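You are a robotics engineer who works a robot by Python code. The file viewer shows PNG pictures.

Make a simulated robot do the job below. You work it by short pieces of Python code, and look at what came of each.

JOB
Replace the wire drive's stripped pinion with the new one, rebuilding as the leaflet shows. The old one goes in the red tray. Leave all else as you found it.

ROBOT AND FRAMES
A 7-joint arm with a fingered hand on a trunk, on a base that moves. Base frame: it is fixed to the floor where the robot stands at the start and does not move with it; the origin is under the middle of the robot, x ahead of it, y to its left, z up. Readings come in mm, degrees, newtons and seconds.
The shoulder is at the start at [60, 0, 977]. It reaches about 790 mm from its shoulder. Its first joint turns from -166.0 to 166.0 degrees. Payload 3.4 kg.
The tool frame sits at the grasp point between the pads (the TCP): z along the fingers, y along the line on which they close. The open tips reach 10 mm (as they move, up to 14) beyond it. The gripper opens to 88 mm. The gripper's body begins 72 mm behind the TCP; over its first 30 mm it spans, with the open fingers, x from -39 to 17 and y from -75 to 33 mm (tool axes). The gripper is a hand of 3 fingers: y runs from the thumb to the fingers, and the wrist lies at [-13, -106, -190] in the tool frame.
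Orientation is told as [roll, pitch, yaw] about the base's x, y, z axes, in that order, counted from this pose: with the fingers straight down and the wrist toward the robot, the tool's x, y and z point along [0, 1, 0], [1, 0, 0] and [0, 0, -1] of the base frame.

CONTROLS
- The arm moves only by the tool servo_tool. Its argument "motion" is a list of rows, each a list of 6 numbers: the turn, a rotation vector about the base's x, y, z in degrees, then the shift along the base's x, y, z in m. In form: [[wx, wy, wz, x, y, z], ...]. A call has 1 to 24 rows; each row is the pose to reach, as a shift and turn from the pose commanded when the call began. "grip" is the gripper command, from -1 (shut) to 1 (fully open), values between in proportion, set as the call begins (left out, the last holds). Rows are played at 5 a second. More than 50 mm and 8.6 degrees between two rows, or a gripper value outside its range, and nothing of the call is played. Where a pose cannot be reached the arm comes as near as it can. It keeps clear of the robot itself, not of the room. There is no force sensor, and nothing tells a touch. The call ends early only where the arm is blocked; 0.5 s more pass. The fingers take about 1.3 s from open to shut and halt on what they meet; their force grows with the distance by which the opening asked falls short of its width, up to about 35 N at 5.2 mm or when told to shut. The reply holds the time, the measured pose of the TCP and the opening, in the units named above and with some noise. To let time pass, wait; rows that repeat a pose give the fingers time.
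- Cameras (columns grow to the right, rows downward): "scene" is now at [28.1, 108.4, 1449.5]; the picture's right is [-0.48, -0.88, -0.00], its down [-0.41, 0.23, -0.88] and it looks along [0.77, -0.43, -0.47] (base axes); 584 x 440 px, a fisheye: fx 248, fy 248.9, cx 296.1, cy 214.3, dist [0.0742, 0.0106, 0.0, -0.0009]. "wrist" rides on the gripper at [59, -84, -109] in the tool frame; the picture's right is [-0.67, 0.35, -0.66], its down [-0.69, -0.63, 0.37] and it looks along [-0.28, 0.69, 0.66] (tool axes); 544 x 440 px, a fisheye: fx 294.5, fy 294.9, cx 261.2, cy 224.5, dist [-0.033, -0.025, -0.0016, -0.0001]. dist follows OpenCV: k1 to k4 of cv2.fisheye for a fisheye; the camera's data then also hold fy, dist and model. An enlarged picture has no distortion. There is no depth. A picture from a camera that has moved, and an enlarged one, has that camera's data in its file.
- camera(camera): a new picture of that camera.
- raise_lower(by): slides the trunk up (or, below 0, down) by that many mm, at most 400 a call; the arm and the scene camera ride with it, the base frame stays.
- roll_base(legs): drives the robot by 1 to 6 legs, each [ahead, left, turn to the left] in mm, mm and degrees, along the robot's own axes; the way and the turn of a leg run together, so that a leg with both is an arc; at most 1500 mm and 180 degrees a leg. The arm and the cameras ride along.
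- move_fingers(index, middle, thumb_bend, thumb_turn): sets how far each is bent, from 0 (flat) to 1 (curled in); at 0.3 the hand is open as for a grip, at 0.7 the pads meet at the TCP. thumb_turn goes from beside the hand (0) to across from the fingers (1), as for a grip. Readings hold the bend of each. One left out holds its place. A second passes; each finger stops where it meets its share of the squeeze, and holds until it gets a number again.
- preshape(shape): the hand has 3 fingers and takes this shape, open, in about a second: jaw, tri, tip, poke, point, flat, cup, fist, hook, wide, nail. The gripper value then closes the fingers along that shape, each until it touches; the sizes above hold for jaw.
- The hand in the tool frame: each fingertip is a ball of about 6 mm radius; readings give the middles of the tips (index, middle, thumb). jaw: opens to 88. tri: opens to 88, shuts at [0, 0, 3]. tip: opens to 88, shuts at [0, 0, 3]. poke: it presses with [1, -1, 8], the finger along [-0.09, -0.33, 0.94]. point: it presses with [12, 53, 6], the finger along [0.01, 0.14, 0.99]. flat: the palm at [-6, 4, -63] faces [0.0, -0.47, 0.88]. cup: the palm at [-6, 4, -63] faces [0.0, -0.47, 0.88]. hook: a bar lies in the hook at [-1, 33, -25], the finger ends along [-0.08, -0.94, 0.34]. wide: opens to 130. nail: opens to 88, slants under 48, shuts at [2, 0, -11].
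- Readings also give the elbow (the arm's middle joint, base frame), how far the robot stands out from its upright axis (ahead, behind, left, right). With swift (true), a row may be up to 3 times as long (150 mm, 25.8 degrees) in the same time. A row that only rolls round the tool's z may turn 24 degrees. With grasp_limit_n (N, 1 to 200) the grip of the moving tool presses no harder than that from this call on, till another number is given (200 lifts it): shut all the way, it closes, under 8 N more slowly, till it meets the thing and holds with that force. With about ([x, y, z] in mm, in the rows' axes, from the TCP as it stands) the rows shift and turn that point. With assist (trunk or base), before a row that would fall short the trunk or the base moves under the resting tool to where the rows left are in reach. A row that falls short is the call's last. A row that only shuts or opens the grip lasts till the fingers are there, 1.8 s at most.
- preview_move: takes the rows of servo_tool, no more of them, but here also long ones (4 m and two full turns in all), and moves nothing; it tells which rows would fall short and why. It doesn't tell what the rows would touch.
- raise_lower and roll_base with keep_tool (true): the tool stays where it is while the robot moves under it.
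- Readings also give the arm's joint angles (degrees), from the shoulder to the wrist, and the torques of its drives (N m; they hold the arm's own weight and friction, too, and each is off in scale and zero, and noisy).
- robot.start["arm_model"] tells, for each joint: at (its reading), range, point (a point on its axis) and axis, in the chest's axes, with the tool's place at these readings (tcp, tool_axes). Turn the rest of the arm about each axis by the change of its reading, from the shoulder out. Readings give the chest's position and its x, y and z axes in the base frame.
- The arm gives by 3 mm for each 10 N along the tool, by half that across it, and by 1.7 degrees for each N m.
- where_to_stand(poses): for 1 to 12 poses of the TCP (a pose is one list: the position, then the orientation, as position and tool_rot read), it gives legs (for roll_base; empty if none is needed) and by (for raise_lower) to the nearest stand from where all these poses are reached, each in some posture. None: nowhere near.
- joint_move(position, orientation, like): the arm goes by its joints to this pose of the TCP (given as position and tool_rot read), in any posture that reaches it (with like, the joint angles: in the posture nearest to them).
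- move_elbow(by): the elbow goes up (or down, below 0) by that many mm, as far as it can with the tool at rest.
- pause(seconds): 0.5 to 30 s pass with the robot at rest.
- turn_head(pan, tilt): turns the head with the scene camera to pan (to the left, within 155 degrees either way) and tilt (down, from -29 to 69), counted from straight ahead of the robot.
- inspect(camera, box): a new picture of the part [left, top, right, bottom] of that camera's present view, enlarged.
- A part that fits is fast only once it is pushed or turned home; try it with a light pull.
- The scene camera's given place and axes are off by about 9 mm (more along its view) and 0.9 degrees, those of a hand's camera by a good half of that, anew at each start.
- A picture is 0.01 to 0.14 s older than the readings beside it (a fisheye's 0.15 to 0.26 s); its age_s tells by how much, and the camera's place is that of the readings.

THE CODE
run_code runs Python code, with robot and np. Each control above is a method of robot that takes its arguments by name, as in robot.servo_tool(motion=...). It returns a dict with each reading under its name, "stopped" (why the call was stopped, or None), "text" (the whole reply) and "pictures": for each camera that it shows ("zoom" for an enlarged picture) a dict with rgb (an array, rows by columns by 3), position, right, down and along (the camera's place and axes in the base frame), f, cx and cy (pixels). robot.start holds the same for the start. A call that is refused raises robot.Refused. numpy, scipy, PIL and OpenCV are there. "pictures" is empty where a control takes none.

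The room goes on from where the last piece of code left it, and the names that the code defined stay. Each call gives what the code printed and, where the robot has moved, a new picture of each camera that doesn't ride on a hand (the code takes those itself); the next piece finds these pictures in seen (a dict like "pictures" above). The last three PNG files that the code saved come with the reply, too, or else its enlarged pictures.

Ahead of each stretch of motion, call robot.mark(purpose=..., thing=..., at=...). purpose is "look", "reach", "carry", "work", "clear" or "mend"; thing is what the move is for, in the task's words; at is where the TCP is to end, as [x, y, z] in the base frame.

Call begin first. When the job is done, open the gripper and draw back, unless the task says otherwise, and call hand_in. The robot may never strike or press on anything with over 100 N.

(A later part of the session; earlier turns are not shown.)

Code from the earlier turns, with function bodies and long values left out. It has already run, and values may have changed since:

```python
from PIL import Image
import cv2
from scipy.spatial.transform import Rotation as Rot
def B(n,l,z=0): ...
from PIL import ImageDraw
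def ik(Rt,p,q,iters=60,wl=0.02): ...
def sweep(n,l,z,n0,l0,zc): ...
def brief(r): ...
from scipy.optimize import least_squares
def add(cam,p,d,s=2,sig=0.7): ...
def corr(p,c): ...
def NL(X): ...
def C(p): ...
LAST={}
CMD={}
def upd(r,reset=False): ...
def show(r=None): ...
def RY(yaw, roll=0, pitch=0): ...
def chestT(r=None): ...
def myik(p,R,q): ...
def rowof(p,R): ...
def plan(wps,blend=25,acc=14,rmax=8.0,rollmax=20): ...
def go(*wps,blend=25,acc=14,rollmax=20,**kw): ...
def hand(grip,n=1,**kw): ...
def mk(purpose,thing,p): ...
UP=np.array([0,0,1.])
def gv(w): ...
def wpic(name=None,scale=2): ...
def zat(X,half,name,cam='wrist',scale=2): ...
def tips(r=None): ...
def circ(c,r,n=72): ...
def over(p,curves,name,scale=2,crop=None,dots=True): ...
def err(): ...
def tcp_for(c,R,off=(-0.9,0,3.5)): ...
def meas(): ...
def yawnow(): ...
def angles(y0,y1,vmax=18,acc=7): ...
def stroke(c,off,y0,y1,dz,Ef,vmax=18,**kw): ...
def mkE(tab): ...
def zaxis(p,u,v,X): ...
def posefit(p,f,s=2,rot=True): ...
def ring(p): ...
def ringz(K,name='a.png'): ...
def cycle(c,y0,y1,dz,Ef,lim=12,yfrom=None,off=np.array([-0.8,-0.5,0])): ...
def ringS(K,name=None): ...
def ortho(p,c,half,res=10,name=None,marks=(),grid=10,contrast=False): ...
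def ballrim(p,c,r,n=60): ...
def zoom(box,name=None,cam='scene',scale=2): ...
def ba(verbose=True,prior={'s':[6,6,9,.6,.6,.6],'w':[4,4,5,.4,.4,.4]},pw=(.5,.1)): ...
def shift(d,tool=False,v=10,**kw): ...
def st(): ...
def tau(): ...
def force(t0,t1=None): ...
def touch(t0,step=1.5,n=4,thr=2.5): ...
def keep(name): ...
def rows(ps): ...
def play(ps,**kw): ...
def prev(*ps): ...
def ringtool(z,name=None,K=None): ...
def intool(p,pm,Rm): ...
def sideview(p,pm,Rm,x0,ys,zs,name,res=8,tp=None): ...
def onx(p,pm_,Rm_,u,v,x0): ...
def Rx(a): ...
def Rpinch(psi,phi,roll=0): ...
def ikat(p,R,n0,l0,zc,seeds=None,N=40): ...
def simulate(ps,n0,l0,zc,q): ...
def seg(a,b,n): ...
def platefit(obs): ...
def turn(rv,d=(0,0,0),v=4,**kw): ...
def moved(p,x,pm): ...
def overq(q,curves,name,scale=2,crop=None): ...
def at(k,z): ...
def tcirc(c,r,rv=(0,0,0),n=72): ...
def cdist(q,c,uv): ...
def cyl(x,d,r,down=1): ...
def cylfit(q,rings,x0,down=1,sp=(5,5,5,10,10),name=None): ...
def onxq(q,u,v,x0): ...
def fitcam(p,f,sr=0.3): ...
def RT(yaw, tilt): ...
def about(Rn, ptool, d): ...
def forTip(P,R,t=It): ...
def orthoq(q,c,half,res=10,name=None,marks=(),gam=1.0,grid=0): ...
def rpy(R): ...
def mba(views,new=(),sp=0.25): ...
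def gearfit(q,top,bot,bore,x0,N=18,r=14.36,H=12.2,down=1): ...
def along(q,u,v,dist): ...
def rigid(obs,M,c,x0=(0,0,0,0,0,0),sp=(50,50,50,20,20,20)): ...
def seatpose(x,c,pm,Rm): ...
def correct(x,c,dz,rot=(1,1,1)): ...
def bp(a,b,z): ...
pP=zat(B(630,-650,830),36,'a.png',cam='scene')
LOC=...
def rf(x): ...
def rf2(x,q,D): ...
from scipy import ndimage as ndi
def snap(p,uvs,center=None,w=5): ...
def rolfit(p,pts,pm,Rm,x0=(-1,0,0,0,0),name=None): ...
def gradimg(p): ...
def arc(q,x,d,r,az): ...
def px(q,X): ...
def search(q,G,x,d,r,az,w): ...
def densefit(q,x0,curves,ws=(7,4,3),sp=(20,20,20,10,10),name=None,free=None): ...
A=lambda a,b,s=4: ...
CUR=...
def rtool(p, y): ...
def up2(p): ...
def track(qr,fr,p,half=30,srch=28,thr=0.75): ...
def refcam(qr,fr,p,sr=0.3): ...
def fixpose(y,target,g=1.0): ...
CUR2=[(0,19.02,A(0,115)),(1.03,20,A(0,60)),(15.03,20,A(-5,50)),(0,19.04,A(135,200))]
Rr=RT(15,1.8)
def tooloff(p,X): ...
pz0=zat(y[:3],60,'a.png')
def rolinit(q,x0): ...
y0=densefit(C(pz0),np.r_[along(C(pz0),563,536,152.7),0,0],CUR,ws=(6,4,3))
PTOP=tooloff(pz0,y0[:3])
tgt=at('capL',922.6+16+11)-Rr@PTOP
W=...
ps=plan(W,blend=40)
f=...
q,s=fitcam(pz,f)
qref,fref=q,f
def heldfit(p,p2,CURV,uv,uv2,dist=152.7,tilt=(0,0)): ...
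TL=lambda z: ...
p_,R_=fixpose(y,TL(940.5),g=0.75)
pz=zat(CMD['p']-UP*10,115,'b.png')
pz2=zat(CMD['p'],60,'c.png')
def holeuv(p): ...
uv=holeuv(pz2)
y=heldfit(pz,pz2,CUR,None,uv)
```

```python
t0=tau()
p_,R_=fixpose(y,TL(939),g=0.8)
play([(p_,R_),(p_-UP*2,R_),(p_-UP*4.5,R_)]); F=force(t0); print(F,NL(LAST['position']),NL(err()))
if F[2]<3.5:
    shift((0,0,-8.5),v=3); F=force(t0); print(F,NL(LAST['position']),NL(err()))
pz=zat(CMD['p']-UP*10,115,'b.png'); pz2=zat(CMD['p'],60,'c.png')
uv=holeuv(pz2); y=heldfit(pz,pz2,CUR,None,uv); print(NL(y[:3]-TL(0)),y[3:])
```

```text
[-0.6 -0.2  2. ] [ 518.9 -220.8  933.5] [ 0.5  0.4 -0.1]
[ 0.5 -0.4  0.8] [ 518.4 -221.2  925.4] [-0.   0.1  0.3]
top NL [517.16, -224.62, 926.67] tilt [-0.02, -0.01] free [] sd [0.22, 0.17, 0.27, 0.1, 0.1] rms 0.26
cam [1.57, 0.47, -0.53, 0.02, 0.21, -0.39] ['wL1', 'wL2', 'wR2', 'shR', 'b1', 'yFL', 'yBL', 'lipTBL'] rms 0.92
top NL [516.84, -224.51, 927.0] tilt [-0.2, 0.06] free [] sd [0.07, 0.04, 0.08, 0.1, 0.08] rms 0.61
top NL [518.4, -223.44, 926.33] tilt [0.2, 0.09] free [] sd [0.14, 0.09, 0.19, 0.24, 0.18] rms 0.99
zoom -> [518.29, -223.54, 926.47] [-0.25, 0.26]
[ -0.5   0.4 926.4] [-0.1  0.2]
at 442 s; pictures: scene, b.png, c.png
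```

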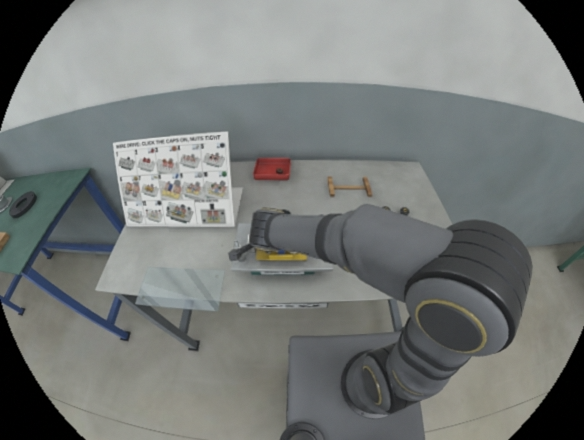

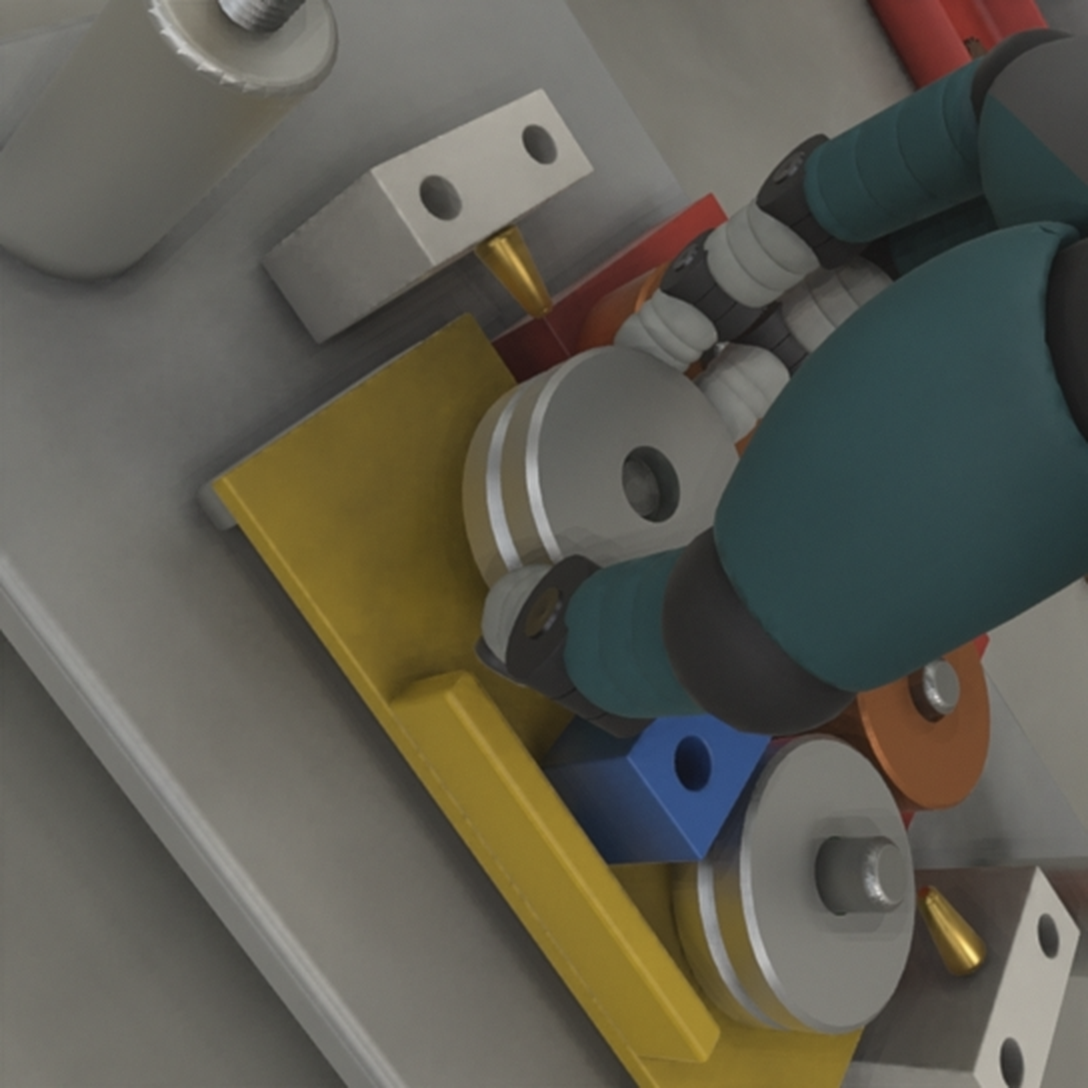

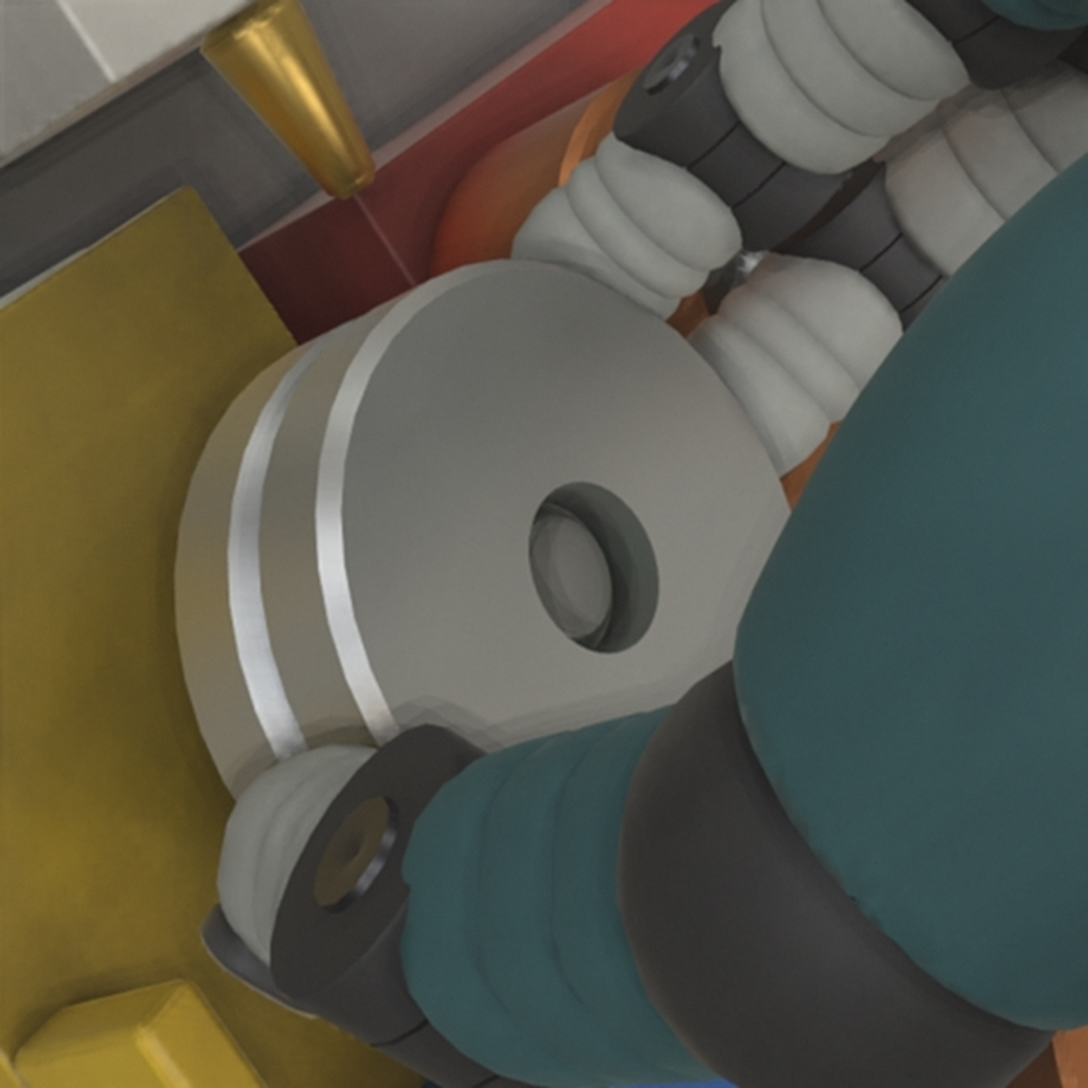

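```python
shift((0.1,-0.1,-2.6),v=3); print(force(t0),NL(LAST['position']))
mk('clear','left steel roller',CMD['p']+UP*40)
hand(gv(43))
pz=zat(CMD['p']-UP*10,115,'a.png')
q,s=refcam(qref,fref,pz)
y=densefit(q,np.r_[at('capL',912.6),0,0],CUR2,ws=(9,5,3))
assert y[2]<914
Rc_=RT(15,1.0); offC=np.array([-1.8,-0.5,-2.0])
tgt=LOC['capR']+UP*24-Rc_@offC
W=[(CMD['p']+UP*60,CMD['R'],35),(B(560,-400,992),Rc_,45),(tgt+UP*60+B(-10,30,0),Rc_,45),(tgt,Rc_,22)]
ps=plan(W,blend=40); print(len(ps)); prev(*ps[:24])
print([NL(p).round(0).tolist() for p,_ in ps])
```

```text
[1.5 1.8 0. ] [ 518.7 -221.1  922.6]
cam [0.83, 1.2, 0.2, -0.39, 0.09, -0.33] ['wL1', 'wL2', 'shR', 'b1', 'yFL', 'yBL'] rms 1.57
top NL [519.94, -223.55, 912.11] tilt [-0.18, -0.7] free [] sd [0.38, 0.2, 0.48, 0.39, 0.34] rms 1.35
16
every row is in reach
[[518.0, -221.0, 935.0], [519.0, -222.0, 960.0], [522.0, -237.0, 981.0], [532.0, -278.0, 985.0], [542.0, -321.0, 988.0], [552.0, -365.0, 990.0], [563.0, -407.0, 987.0], [577.0, -447.0, 974.0], [591.0, -486.0, 959.0], [605.0, -526.0, 944.0], [620.0, -565.0, 929.0], [629.0, -592.0, 915.0], [634.0, -607.0, 901.0], [638.0, -617.0, 883.0], [641.0, -627.0, 865.0], [643.0, -631.0, 856.0]]
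at 444 s; pictures: scene, a.png
```

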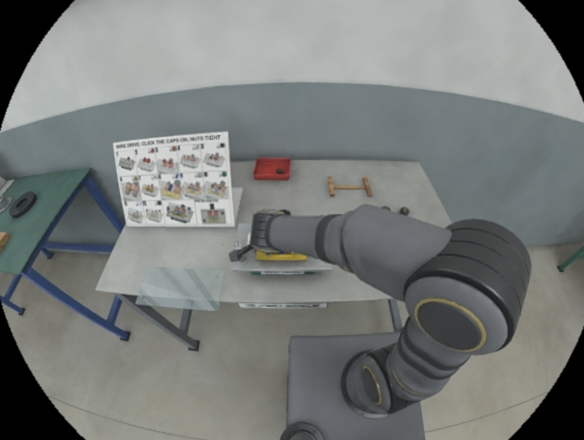

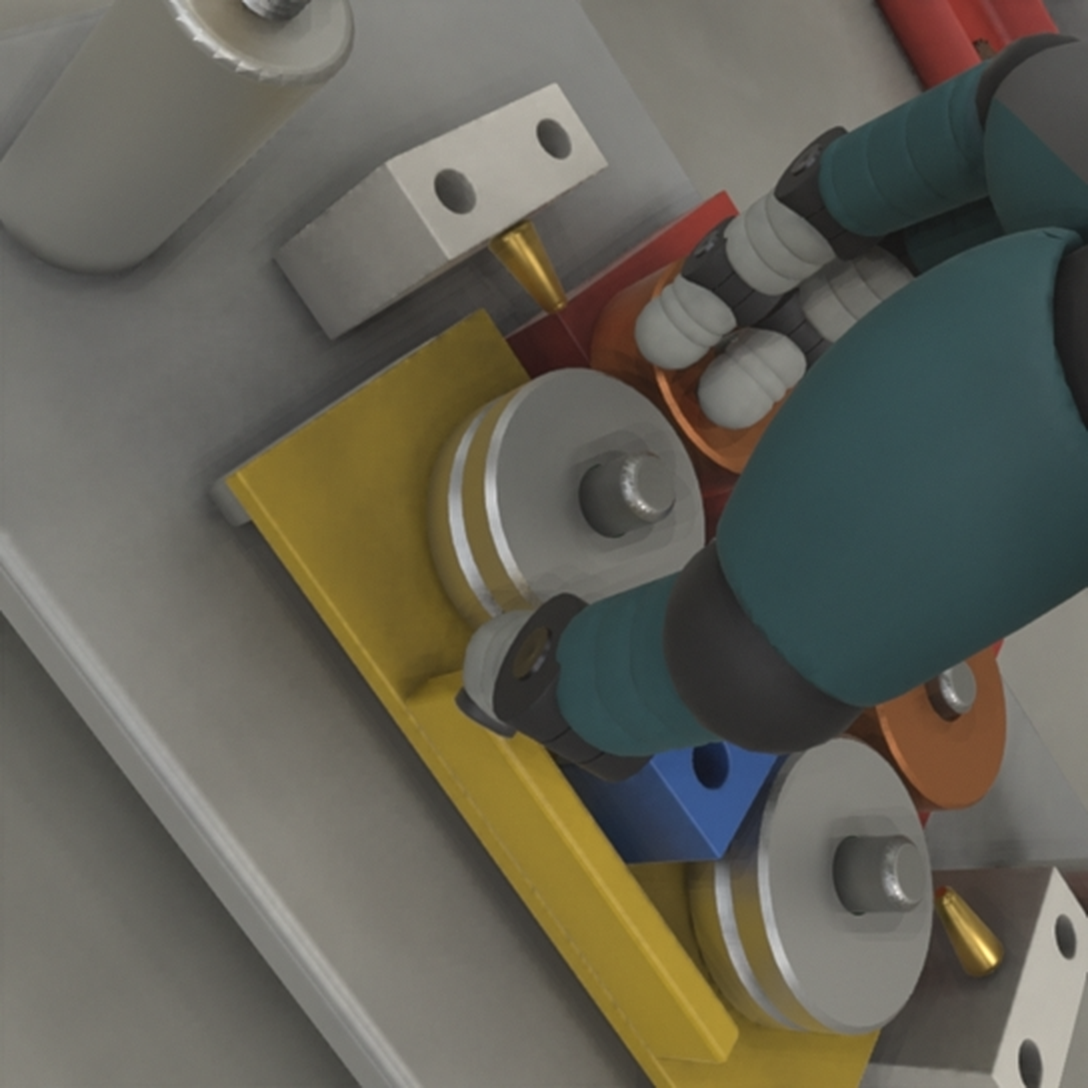

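```python
mk('reach','right green cap',LOC['capR'])
play(ps,grip=gv(37)); st()
pz=zat(LOC['capR']-UP*4,45,'b.png')
print(px(C(pz),LOC['capR'][None]))
```

```text
t 448.6 stop None NL [641.94, -631.47, 855.8] rot [0.0, -0.8, -3.3] err [-0.8, -0.17, 0.29] w 37.1 q [4.6, 32.0, -30.0, 103.7, 73.1, 41.6, -97.9] chest z 1016.0
   tips [[5.5, 23.8, 3.0], [-8.8, 23.7, 2.8], [0.6, -24.6, 2.2]] tau [0.61, -8.36, -1.33, -4.1, 0.43, 0.1, 0.04]
[[624.3 497.8]]
at 449 s; pictures: scene, b.png
```

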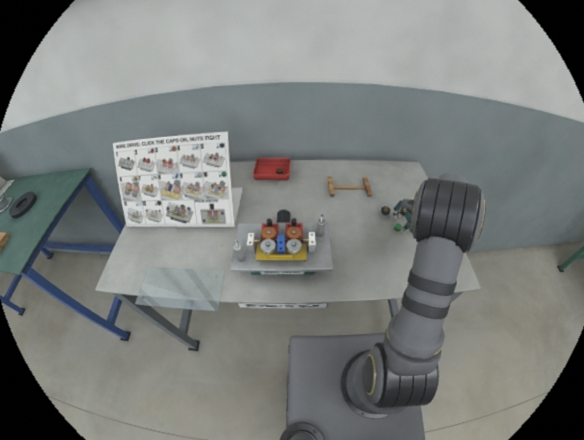

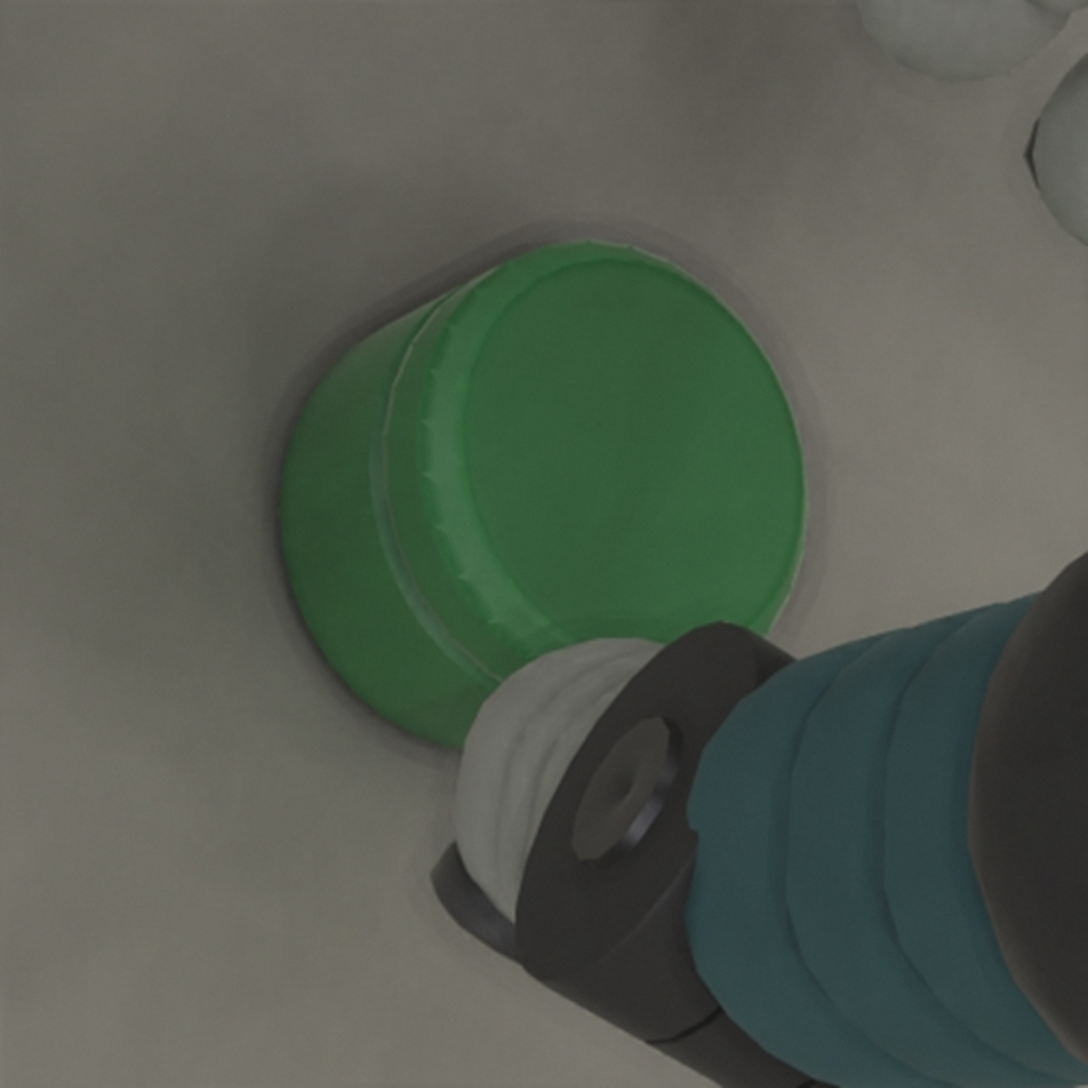

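```python
q=C(pz)
bot=[(280,510),(292,432),(322,375),(293,590),(335,675),(390,722),(440,745)]
topf=[(463,440),(475,355),(520,290),(600,259),(480,535),(520,600)]
sil=[(540,249),(590,240),(640,250)]
far=[(720,300),(775,368),(804,470),(798,570)]
def rf(x):
    c=np.r_[x[:2],833.5]
    return np.concatenate([cdist(q,circ(c-UP*d,r,144),uv) for d,r,uv in [(x[2],x[3],bot),(0,x[4],topf),(x[5],x[3],sil),(x[6],x[7],far)]]+[[(x[5]-1.5)*2,(x[6]-.3)*4]])
s=least_squares(rf,np.r_[LOC['capR'][:2],15,12,10.5,1.5,.3,11]); print(NL(np.r_[s.x[:2],833.5]),s.x[2:].round(2),s.fun.round(1))
CC=[(0,10.5,A(-15,110)),(1.5,12,A(88,112,3)),(15,12,A(-30,66)),(0.3,11.2,A(145,225))]
CC=[(0,s.x[4],A(-15,110)),(s.x[5],12,A(88,112,3)),(s.x[2],12,A(-30,66)),(s.x[6],s.x[7],A(145,225))]
y=densefit(q,np.r_[s.x[:2],833.5,0,0],CC,ws=(5,4,3),sp=(3,3,3,.1,.1),free=[(0,1),(2,0),(3,1)],name='b.png'); print(tooloff(pz,y[:3]))
```

```text
[ 644.8 -632.2  833.5] [15.4 12.2 10.7  1.5  0.6 11.4] [-0.5  0.8  2.  -1.1  1.8 -0.8 -1.5 -3.2 -0.7  0.5  0.3  1.2  1.9 -1.3  0.9 -0.3 -0.6  0.7 -2.1  1.8  0.1  1.3]
top NL [645.07, -632.11, 833.31] tilt [0.06, 0.01] free [10.61, 16.25, 11.18] sd [0.3, 0.18, 0.46, 0.12, 0.1, 0.04, 0.14, 0.06] rms 0.78
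[-0.5  1.  23.3]
at 449 s; pictures: b.png
```

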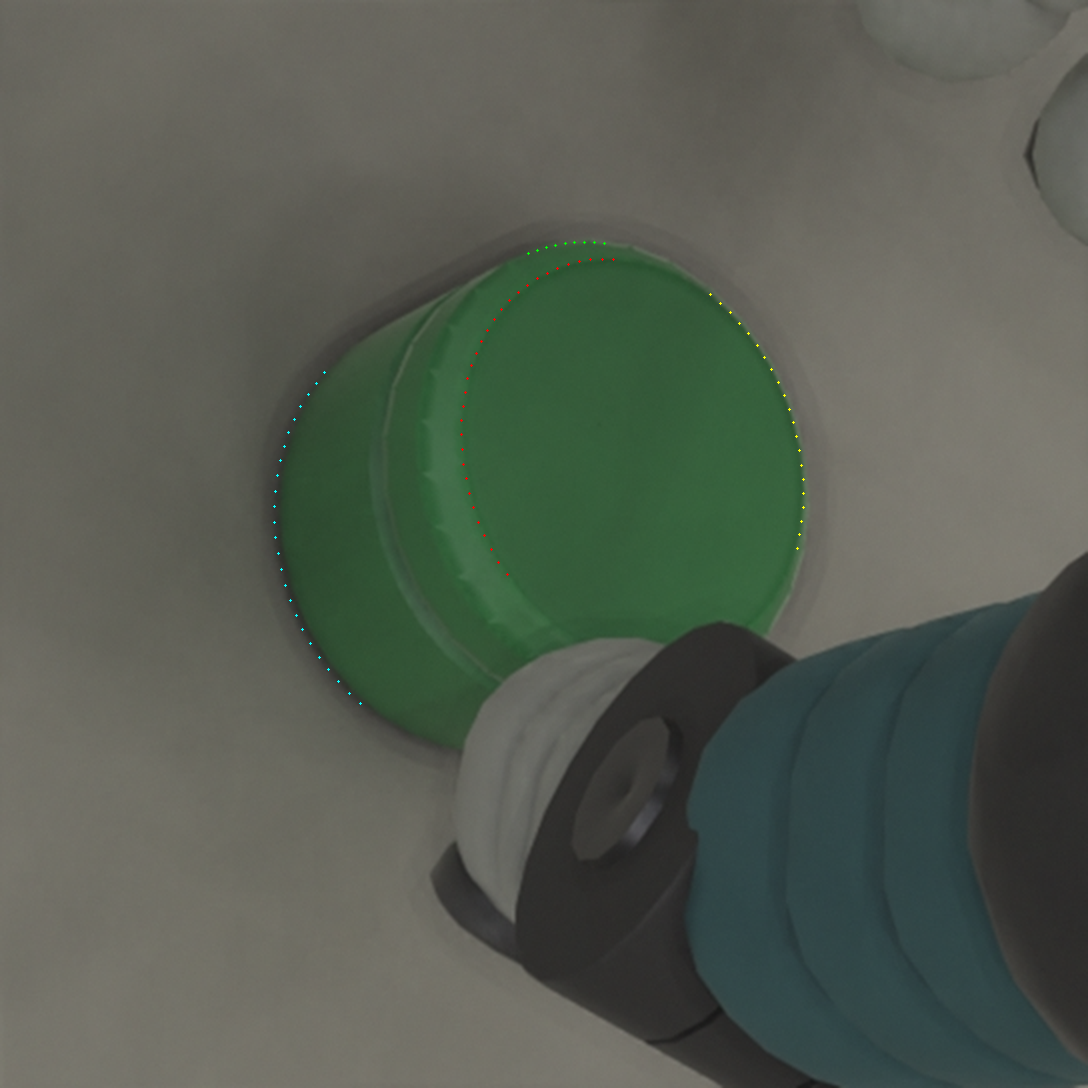

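```python
_gradimg=gradimg
def greengrad(p):
    im=cv2.resize(p['rgb'],None,fx=2,fy=2,interpolation=cv2.INTER_CUBIC).astype(np.float32)
    g=im[...,1]-(im[...,0]+im[...,2])/2; g=np.clip(g,0,None); g=cv2.GaussianBlur(g,(0,0),1.5); g=np.minimum(g,22)
    g=np.dstack([g,g,g]); return cv2.Sobel(g,cv2.CV_32F,1,0),cv2.Sobel(g,cv2.CV_32F,0,1)
im=up2(pz).astype(np.float32); g=im[...,1]-(im[...,0]+im[...,2])/2
print(g[510,266:300:2].round(0),im[510,266:300:2,1]); print(g[228:258:2,590].round(0),im[228:258:2,590,1]); print(g[480,790:820:2].round(0),im[480,790:820:2,1])
P_=[robot.camera(camera='wrist')['pictures']['wrist']['position'] for _ in range(8)]
print(np.round(NL(np.mean(P_,0)-np.array(pz['position'])),2),np.std(P_,0))
pS=zat(LOC['capR'],24,'a.png',cam='scene')
```

```text
[ 2.  4.  3.  2.  1.  4.  8. 14. 18. 22. 24. 25. 26. 26. 26. 26. 26.] [67. 66. 64. 60. 55. 56. 57. 59. 63. 66. 68. 70. 72. 73. 72. 73. 73.]
[ 4.  2.  2.  3.  5.  9. 16. 24. 30. 32. 32. 32. 34. 37. 38.] [88. 88. 86. 88. 91. 95. 96. 92. 90. 90. 91. 91. 91. 93. 93.]
[40. 39. 39. 40. 40. 38. 33. 24. 16.  8.  4.  4.  3.  3.  3.] [ 97.  98.  96.  94.  91.  89.  96. 110. 112. 107. 103. 103. 102. 104. 104.]
[ 0. -0. -0.] [0. 0. 0.]
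at 449 s; pictures: a.png
```

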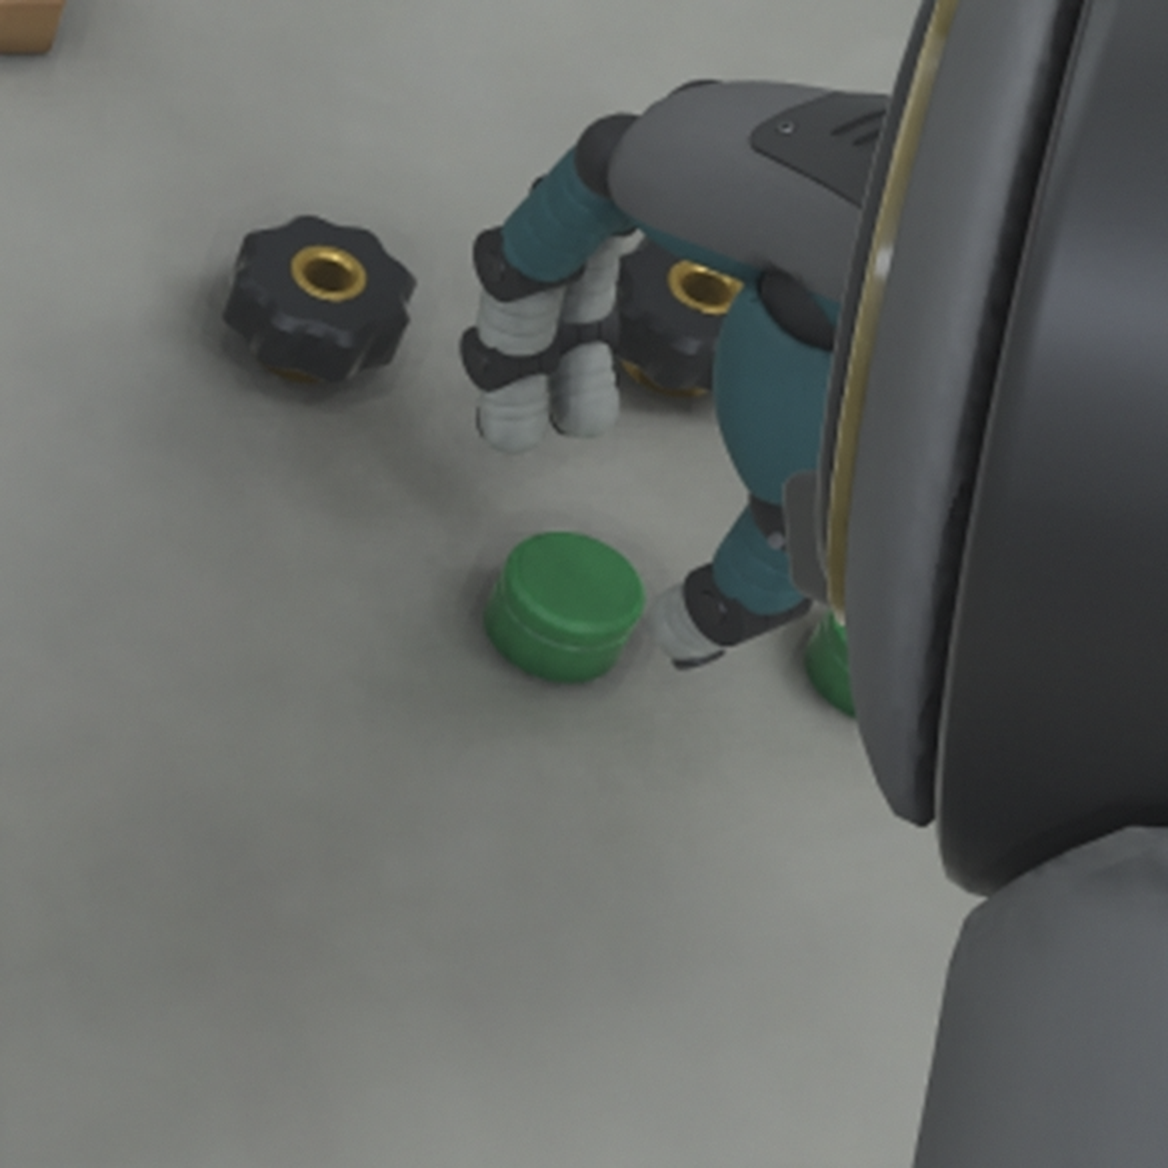

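```python
def greengrad(p):
    im=cv2.resize(p['rgb'],None,fx=2,fy=2,interpolation=cv2.INTER_CUBIC).astype(np.float32)
    g=im[...,1]-(im[...,0]+im[...,2])/2; g=cv2.GaussianBlur(g,(0,0),1.3)
    g=np.dstack([g,g,g]); return cv2.Sobel(g,cv2.CV_32F,1,0),cv2.Sobel(g,cv2.CV_32F,0,1)
def capcurves(k=1.0,near=(-30,66),far=(145,225)):
    return [(1.5*k,12*k,A(84,104,3)),(15*k,12*k,A(*near)),(0.45*k,11.2*k,A(*far)),(0.9*k,11.7*k,A(112,128))]
def greenfit(q,x0,curves,**kw):
    global gradimg
    gradimg=greengrad
    try: return densefit(q,x0,curves,**kw)
    finally: gradimg=_gradimg
y=greenfit(q,np.r_[s.x[:2],833.5,0,0],capcurves(),ws=(7,4,3),sp=(3,3,30,.05,.05),name='b.png'); print(tooloff(pz,y[:3]))
y_=greenfit(q,y,capcurves(),ws=(4,3),sp=(3,3,30,.05,.05),free=[(1,0)])
# head camera: size with the top at its known height
for P,nm in [(pS,'capR'),(pP,'capR'),(pP,'capL')]:
    qq=C(P); G=greengrad(qq); im=up2(P).astype(np.float32); g=cv2.GaussianBlur(im[...,1]-(im[...,0]+im[...,2])/2,(0,0),1)
    c=px(qq,(LOC[nm]-UP*7)[None])[0]; ax=px(qq,LOC[nm][None])[0]-px(qq,(LOC[nm]-UP*15)[None])[0]; ax/=np.linalg.norm(ax); n=np.array([-ax[1],ax[0]])
    out=[]
    for dz in (4,9,12):
        c=px(qq,(LOC[nm]-UP*dz)[None])[0]; ss=np.arange(-110,110,.25); Q=c+ss[:,None]*n; pr=ndi.map_coordinates(g,[Q[:,1],Q[:,0]],order=1)
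        pk=np.median(pr[np.abs(ss)<45]); idx=np.where(pr>0.5*np.mean([pr[np.abs(np.abs(ss)-45)<3].mean()])+1)[0]
        P1=circ(LOC[nm]-UP*dz,12,360); w12=np.ptp(px(qq,P1)@n); out.append(round((ss[idx[-1]]-ss[idx[0]])/w12*12,2))
    print(nm,out)
```

```text
top NL [643.75, -631.77, 834.86] tilt [0.01, 0.0] free [] sd [0.07, 0.04, 0.11, 0.05, 0.05] rms 0.74
[ 0.2 -0.2 21.7]
top NL [643.66, -631.76, 834.96] tilt [0.02, 0.01] free [14.97] sd [0.37, 0.22, 0.5, 0.05, 0.05, 0.21] rms 0.72
capR [np.float64(11.72), np.float64(11.5), np.float64(11.6)]
capR [np.float64(11.55), np.float64(11.71), np.float64(11.64)]
capL [np.float64(11.56), np.float64(11.64), np.float64(11.76)]
at 449 s; pictures: b.png
```

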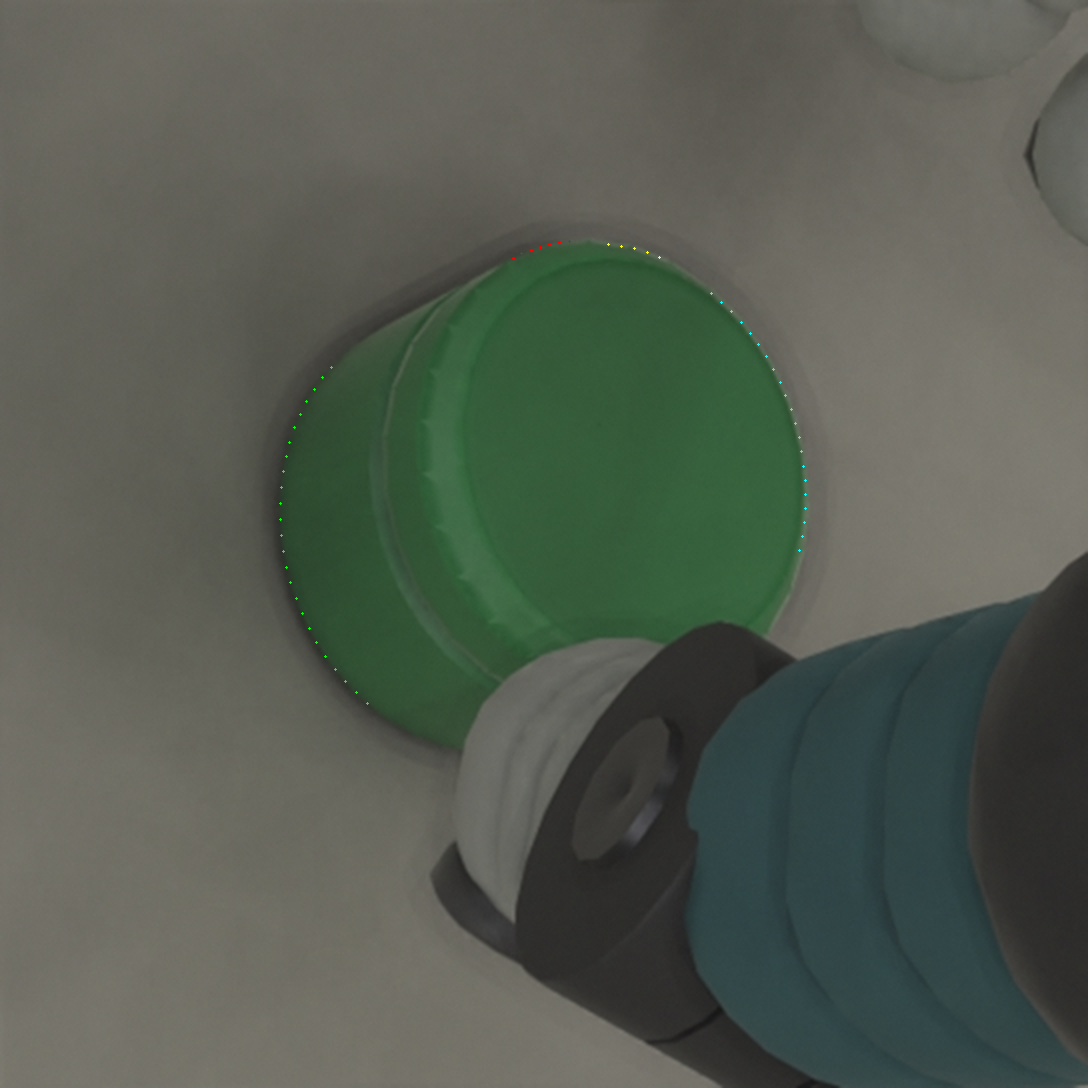

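```python
to=tooloff(pz,y[:3])
shift(to-offC,tool=True,v=10)
t0=tau(); hand(gv(15),grasp_limit_n=12); st(); print(force(t0))
pz0=zat(y[:3]-UP*4,45,'a.png')
```

```text
t 451.1 stop None NL [641.6, -629.79, 832.2] rot [0.0, -0.8, -3.3] err [-1.35, -0.6, 0.41] w 18.9 q [6.3, 34.8, -27.5, 104.3, 77.5, 39.9, -102.7] chest z 1016.0
   tips [[6.5, 14.1, 3.4], [-9.0, 14.7, 3.4], [1.4, -15.4, 1.6]] tau [0.34, -8.93, -1.47, -4.18, 0.35, 0.15, 0.08]
[ 0.8 -0.2 -1.6]
at 451 s; pictures: scene, a.png
```

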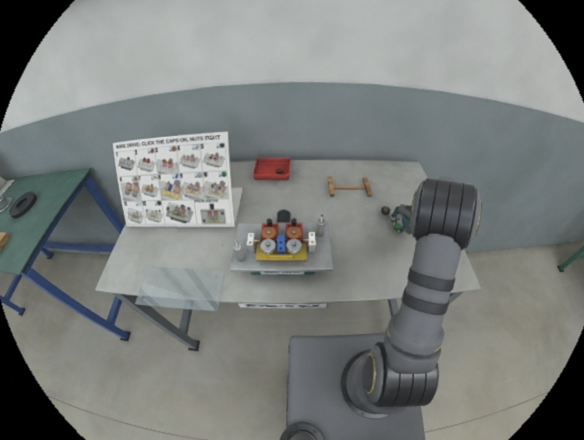

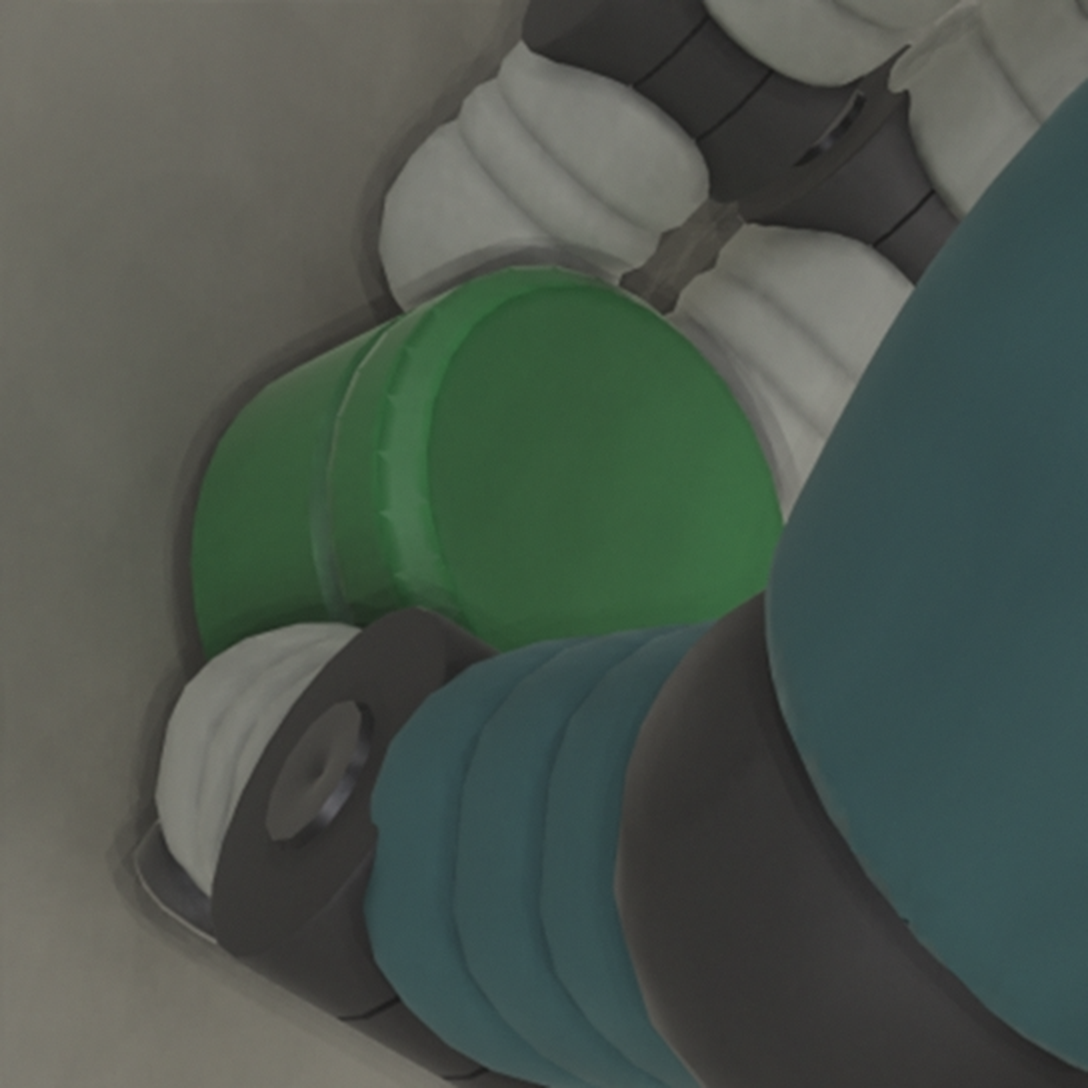

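```python
q0_=C(pz0)
CCG=capcurves(near=(-2,66),far=(145,200))
y0=greenfit(q0_,np.r_[along(q0_,600,487,152.5),0,0],CCG,ws=(12,6,3),sp=(3,3,3,.05,.05),name='a.png'); PTOP=tooloff(pz0,y0[:3]); print(PTOP)
R9=RT(90,1.0)
tgt=at('capR',922.6+15+9)-R9@PTOP
W=[(CMD['p']+UP*25,Rc_,16),(CMD['p']+UP*75+B(-8,20,0),RT(22,1),35),(B(545,-460,990),RT(55,1),45),(B(520,-325,990),RT(85,1),42),(tgt+UP*15,R9,20),(tgt,R9,10)]
ps=plan(W,blend=40); print(len(ps)); prev(*ps[:24]); print([NL(p).round(0).tolist() for p,_ in ps])
```

```text
top NL [645.95, -631.44, 832.31] tilt [-0.01, 0.0] free [] sd [0.29, 0.14, 0.35, 0.06, 0.05] rms 2.29
[-2.8  2.7 -1.6]
17
every row is in reach
[[643.0, -629.0, 843.0], [642.0, -628.0, 858.0], [639.0, -620.0, 880.0], [632.0, -604.0, 906.0], [614.0, -575.0, 926.0], [594.0, -542.0, 944.0], [574.0, -509.0, 963.0], [555.0, -476.0, 980.0], [542.0, -442.0, 989.0], [535.0, -408.0, 990.0], [529.0, -374.0, 990.0], [523.0, -343.0, 990.0], [520.0, -323.0, 985.0], [518.0, -309.0, 975.0], [517.0, -297.0, 962.0], [517.0, -295.0, 953.0], [517.0, -295.0, 945.0]]
at 451 s; pictures: scene, a.png
```

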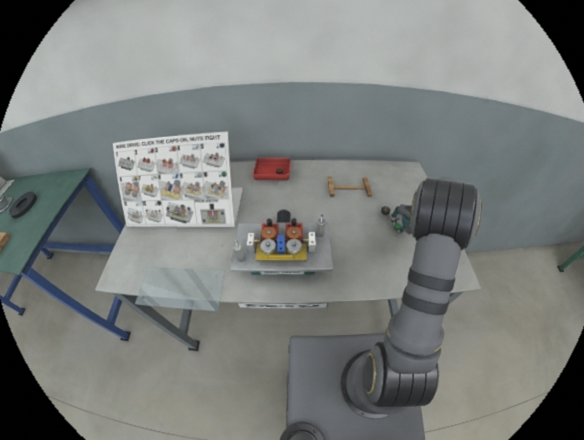

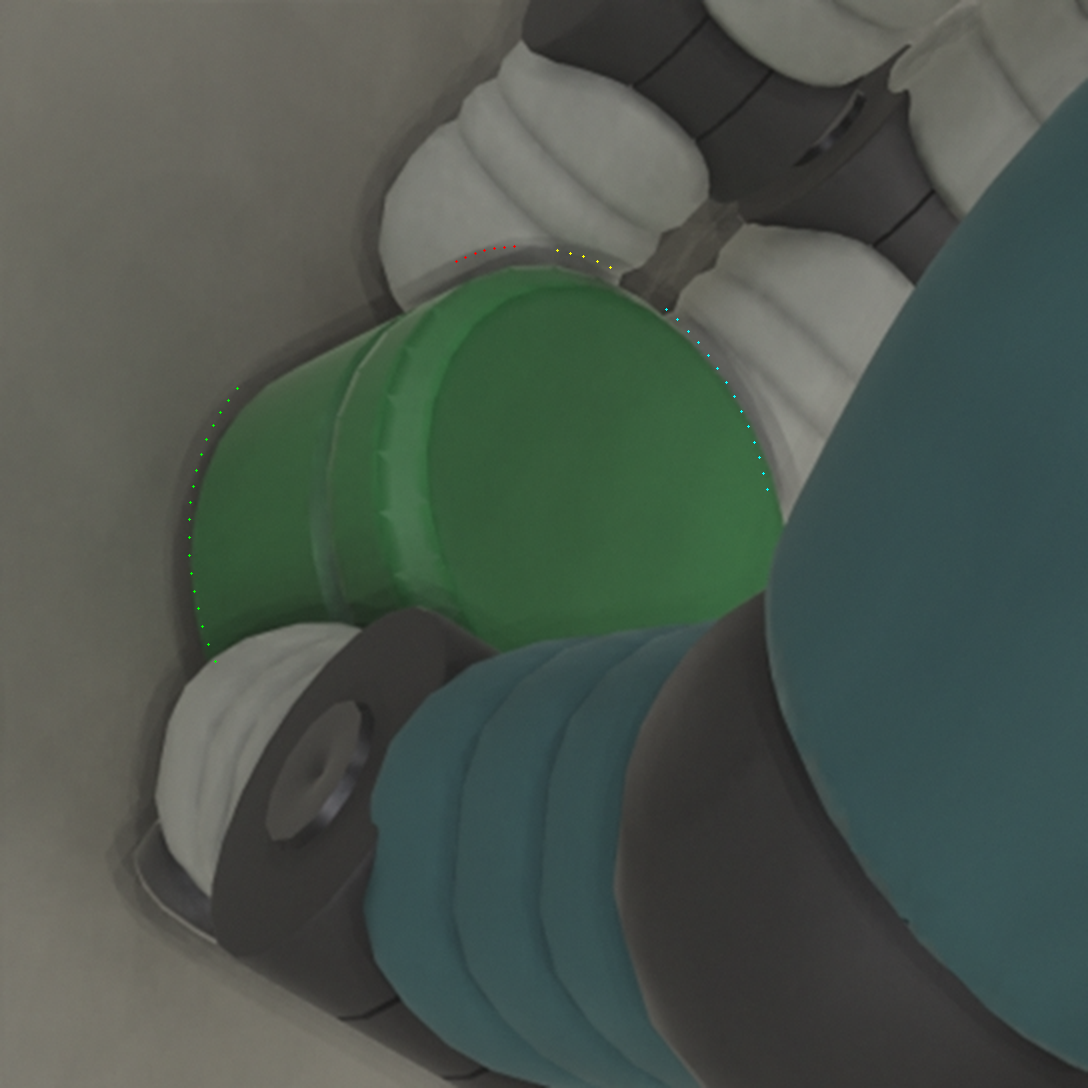

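```python
from scipy.spatial import ConvexHull
def greenpts(p,c,keep=None,thr=14,step=6):
    im=up2(p).astype(np.float32); g=cv2.GaussianBlur(im[...,1]-(im[...,0]+im[...,2])/2,(0,0),1.5); tb=cv2.GaussianBlur(im[...,1]-im[...,2],(0,0),1.5); tr=cv2.GaussianBlur(im[...,1]-im[...,0],(0,0),1.5)
    m=((g>thr)&(tb>10)&(tr>10)).astype(np.uint8); m=cv2.morphologyEx(m,cv2.MORPH_CLOSE,np.ones((9,9),np.uint8)); m=cv2.morphologyEx(m,cv2.MORPH_OPEN,np.ones((7,7),np.uint8))
    cs,_=cv2.findContours(m,cv2.RETR_EXTERNAL,cv2.CHAIN_APPROX_NONE); cn=max(cs,key=lambda k:cv2.pointPolygonTest(k,(float(c[0]),float(c[1])),True))[:,0].astype(float)
    t=np.roll(cn,-6,0)-np.roll(cn,6,0); t/=np.linalg.norm(t,axis=1)[:,None]+1e-9; n=np.stack([-t[:,1],t[:,0]],1); out=[]
    ss=np.arange(-8,8.01,.25)
    for a,nn,tt in zip(cn[::step],n[::step],t[::step]):
        if keep is not None and not keep(*a): continue
        pr=sum(ndi.map_coordinates(g,[(a+k*tt+ss[:,None]*nn)[:,1],(a+k*tt+ss[:,None]*nn)[:,0]],order=1) for k in (-2,0,2))
        d=np.abs(np.gradient(pr)); w_=np.clip(d-0.5*d.max(),0,None); out.append(a+nn*(w_@ss)/w_.sum())
    return np.array(out)
CAPM=np.vstack([circ(np.array([0,0,-d]),r,96) for d,r in [(0,10.5),(0.11,11.07),(0.44,11.56),(0.93,11.89),(1.5,12),(15,12)]])
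def capmodel(x,M=None): return x[:3]+(CAPM if M is None else M)@Rot.from_rotvec(np.radians(B(x[3],x[4],0))).as_matrix().T
def hulld(q,x,uv,M=None):
    H=ConvexHull(px(q,capmodel(x,M))); return (uv@H.equations[:,:2].T+H.equations[:,2]).max(1)
def capfit(obs,x0,sp=(20,20,20,5,5),names=None):
    x0=np.array(x0,float)
    res=lambda z:np.concatenate([hulld(q,x0+z,uv)*w for q,uv,w in obs]+[z/np.array(sp)])
    s=least_squares(res,np.zeros(5),loss='soft_l1',f_scale=1.0); s=least_squares(res,s.x,loss='cauchy',f_scale=1.0); x=x0+s.x
    sd=np.sqrt(np.diag(np.linalg.pinv(s.jac.T@s.jac)))
    print('cap top NL',NL(x[:3]).round(2).tolist(),'tilt',x[3:].round(2).tolist(),'sd',sd.round(2).tolist(),'med',[round(float(np.median(np.abs(hulld(q,x,uv)))),2) for q,uv,w in obs])
    for (q,uv,w),nm in zip(obs,names or []):
        im=Image.fromarray(up2(q)); d=ImageDraw.Draw(im); P=px(q,capmodel(x)); H=ConvexHull(P); d.line([tuple(a) for a in P[np.r_[H.vertices,H.vertices[0]]]],fill='red')
        for u,v in uv: d.ellipse([u-1,v-1,u+1,v+1],fill='yellow')
        im.save(nm)
    return x
uvw=greenpts(pz0,(600,480),keep=lambda u,v:v<(630 if u<230 else 520))
y0=capfit([(q0_,uvw,1)],np.r_[along(q0_,605,505,152.5),0,0],sp=(5,5,5,.05,.05),names=['a.png']); PTOP=tooloff(pz0,y0[:3]); print(PTOP)
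```

```text
cap top NL [644.55, -632.22, 833.21] tilt [0.05, -0.01] sd [0.08, 0.04, 0.1, 0.12, 0.05] med [0.47]
[-3.1  1.2 -2.5]
at 451 s; pictures: a.png
```

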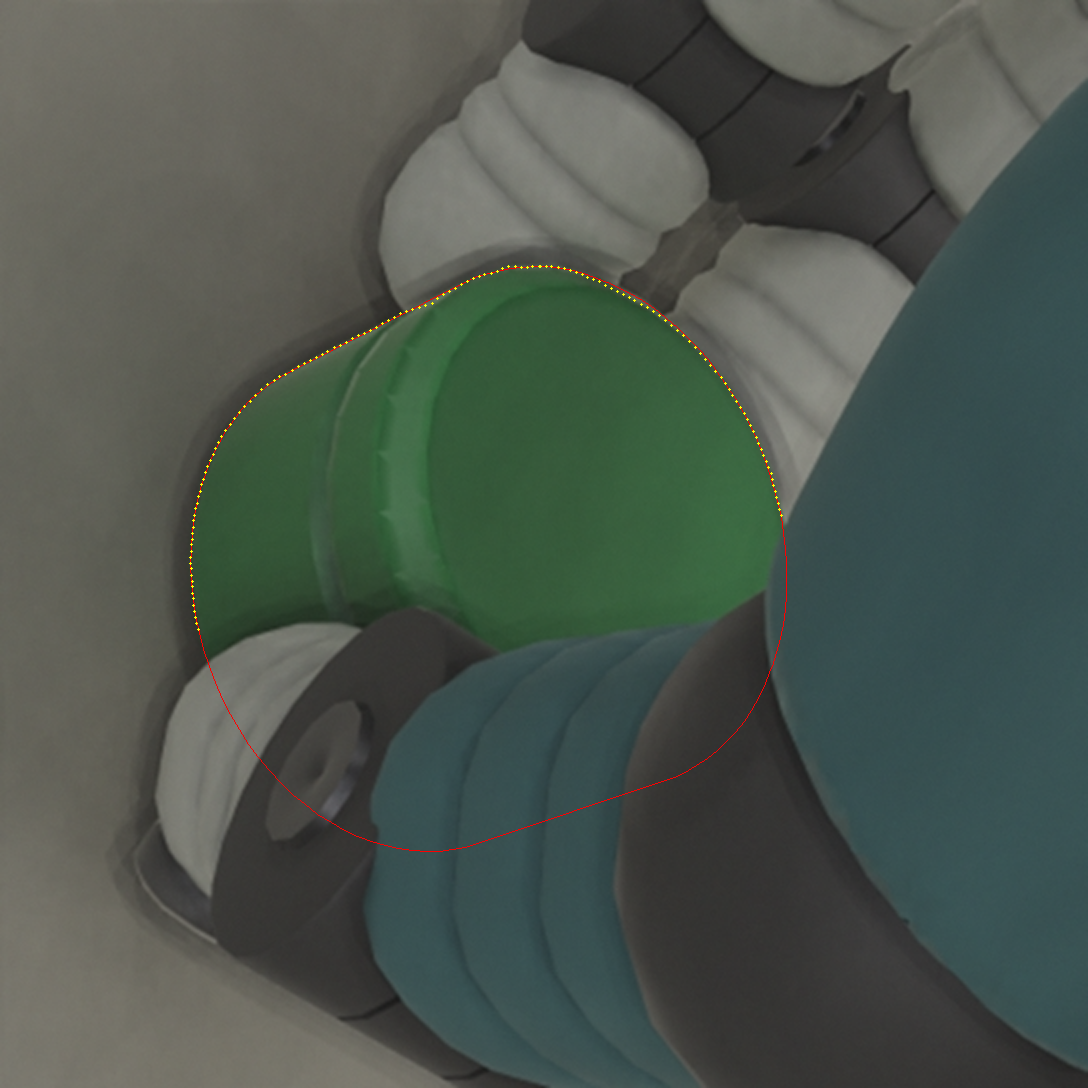

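```python
PTOP=np.array([-2.5,0.6,-2.8])
tgt=at('capR',922.6+15+9)-R9@PTOP
W=[(CMD['p']+UP*25,Rc_,16),(CMD['p']+UP*75+B(-8,20,0),RT(22,1),35),(B(545,-460,990),RT(55,1),45),(B(520,-325,990),RT(85,1),42),(tgt+UP*15,R9,20),(tgt,R9,10)]
mk('carry','right green cap',at('capR',928))
play(plan(W,blend=40)); st()
pz=zat(CMD['p']-UP*10,115,'b.png'); pz2=zat(CMD['p']-UP*3,45,'c.png')
pS=zat(at('capR',925)+B(0,20,0),34,'a.png',cam='scene')
```

```text
t 455.0 stop None NL [517.2, -291.23, 943.0] rot [0.0, -0.8, 71.7] err [0.33, 1.27, -0.79] w 18.3 q [-21.8, 7.5, -10.8, 115.1, 46.4, 59.1, -104.6] chest z 1016.0
   tips [[5.1, 13.2, 2.2], [-10.3, 15.5, 2.9], [0.5, -16.2, 1.9]] tau [0.64, -5.52, 0.01, -4.4, 0.51, 0.09, 0.04]
at 455 s; pictures: scene, b.png, c.png, a.png
```

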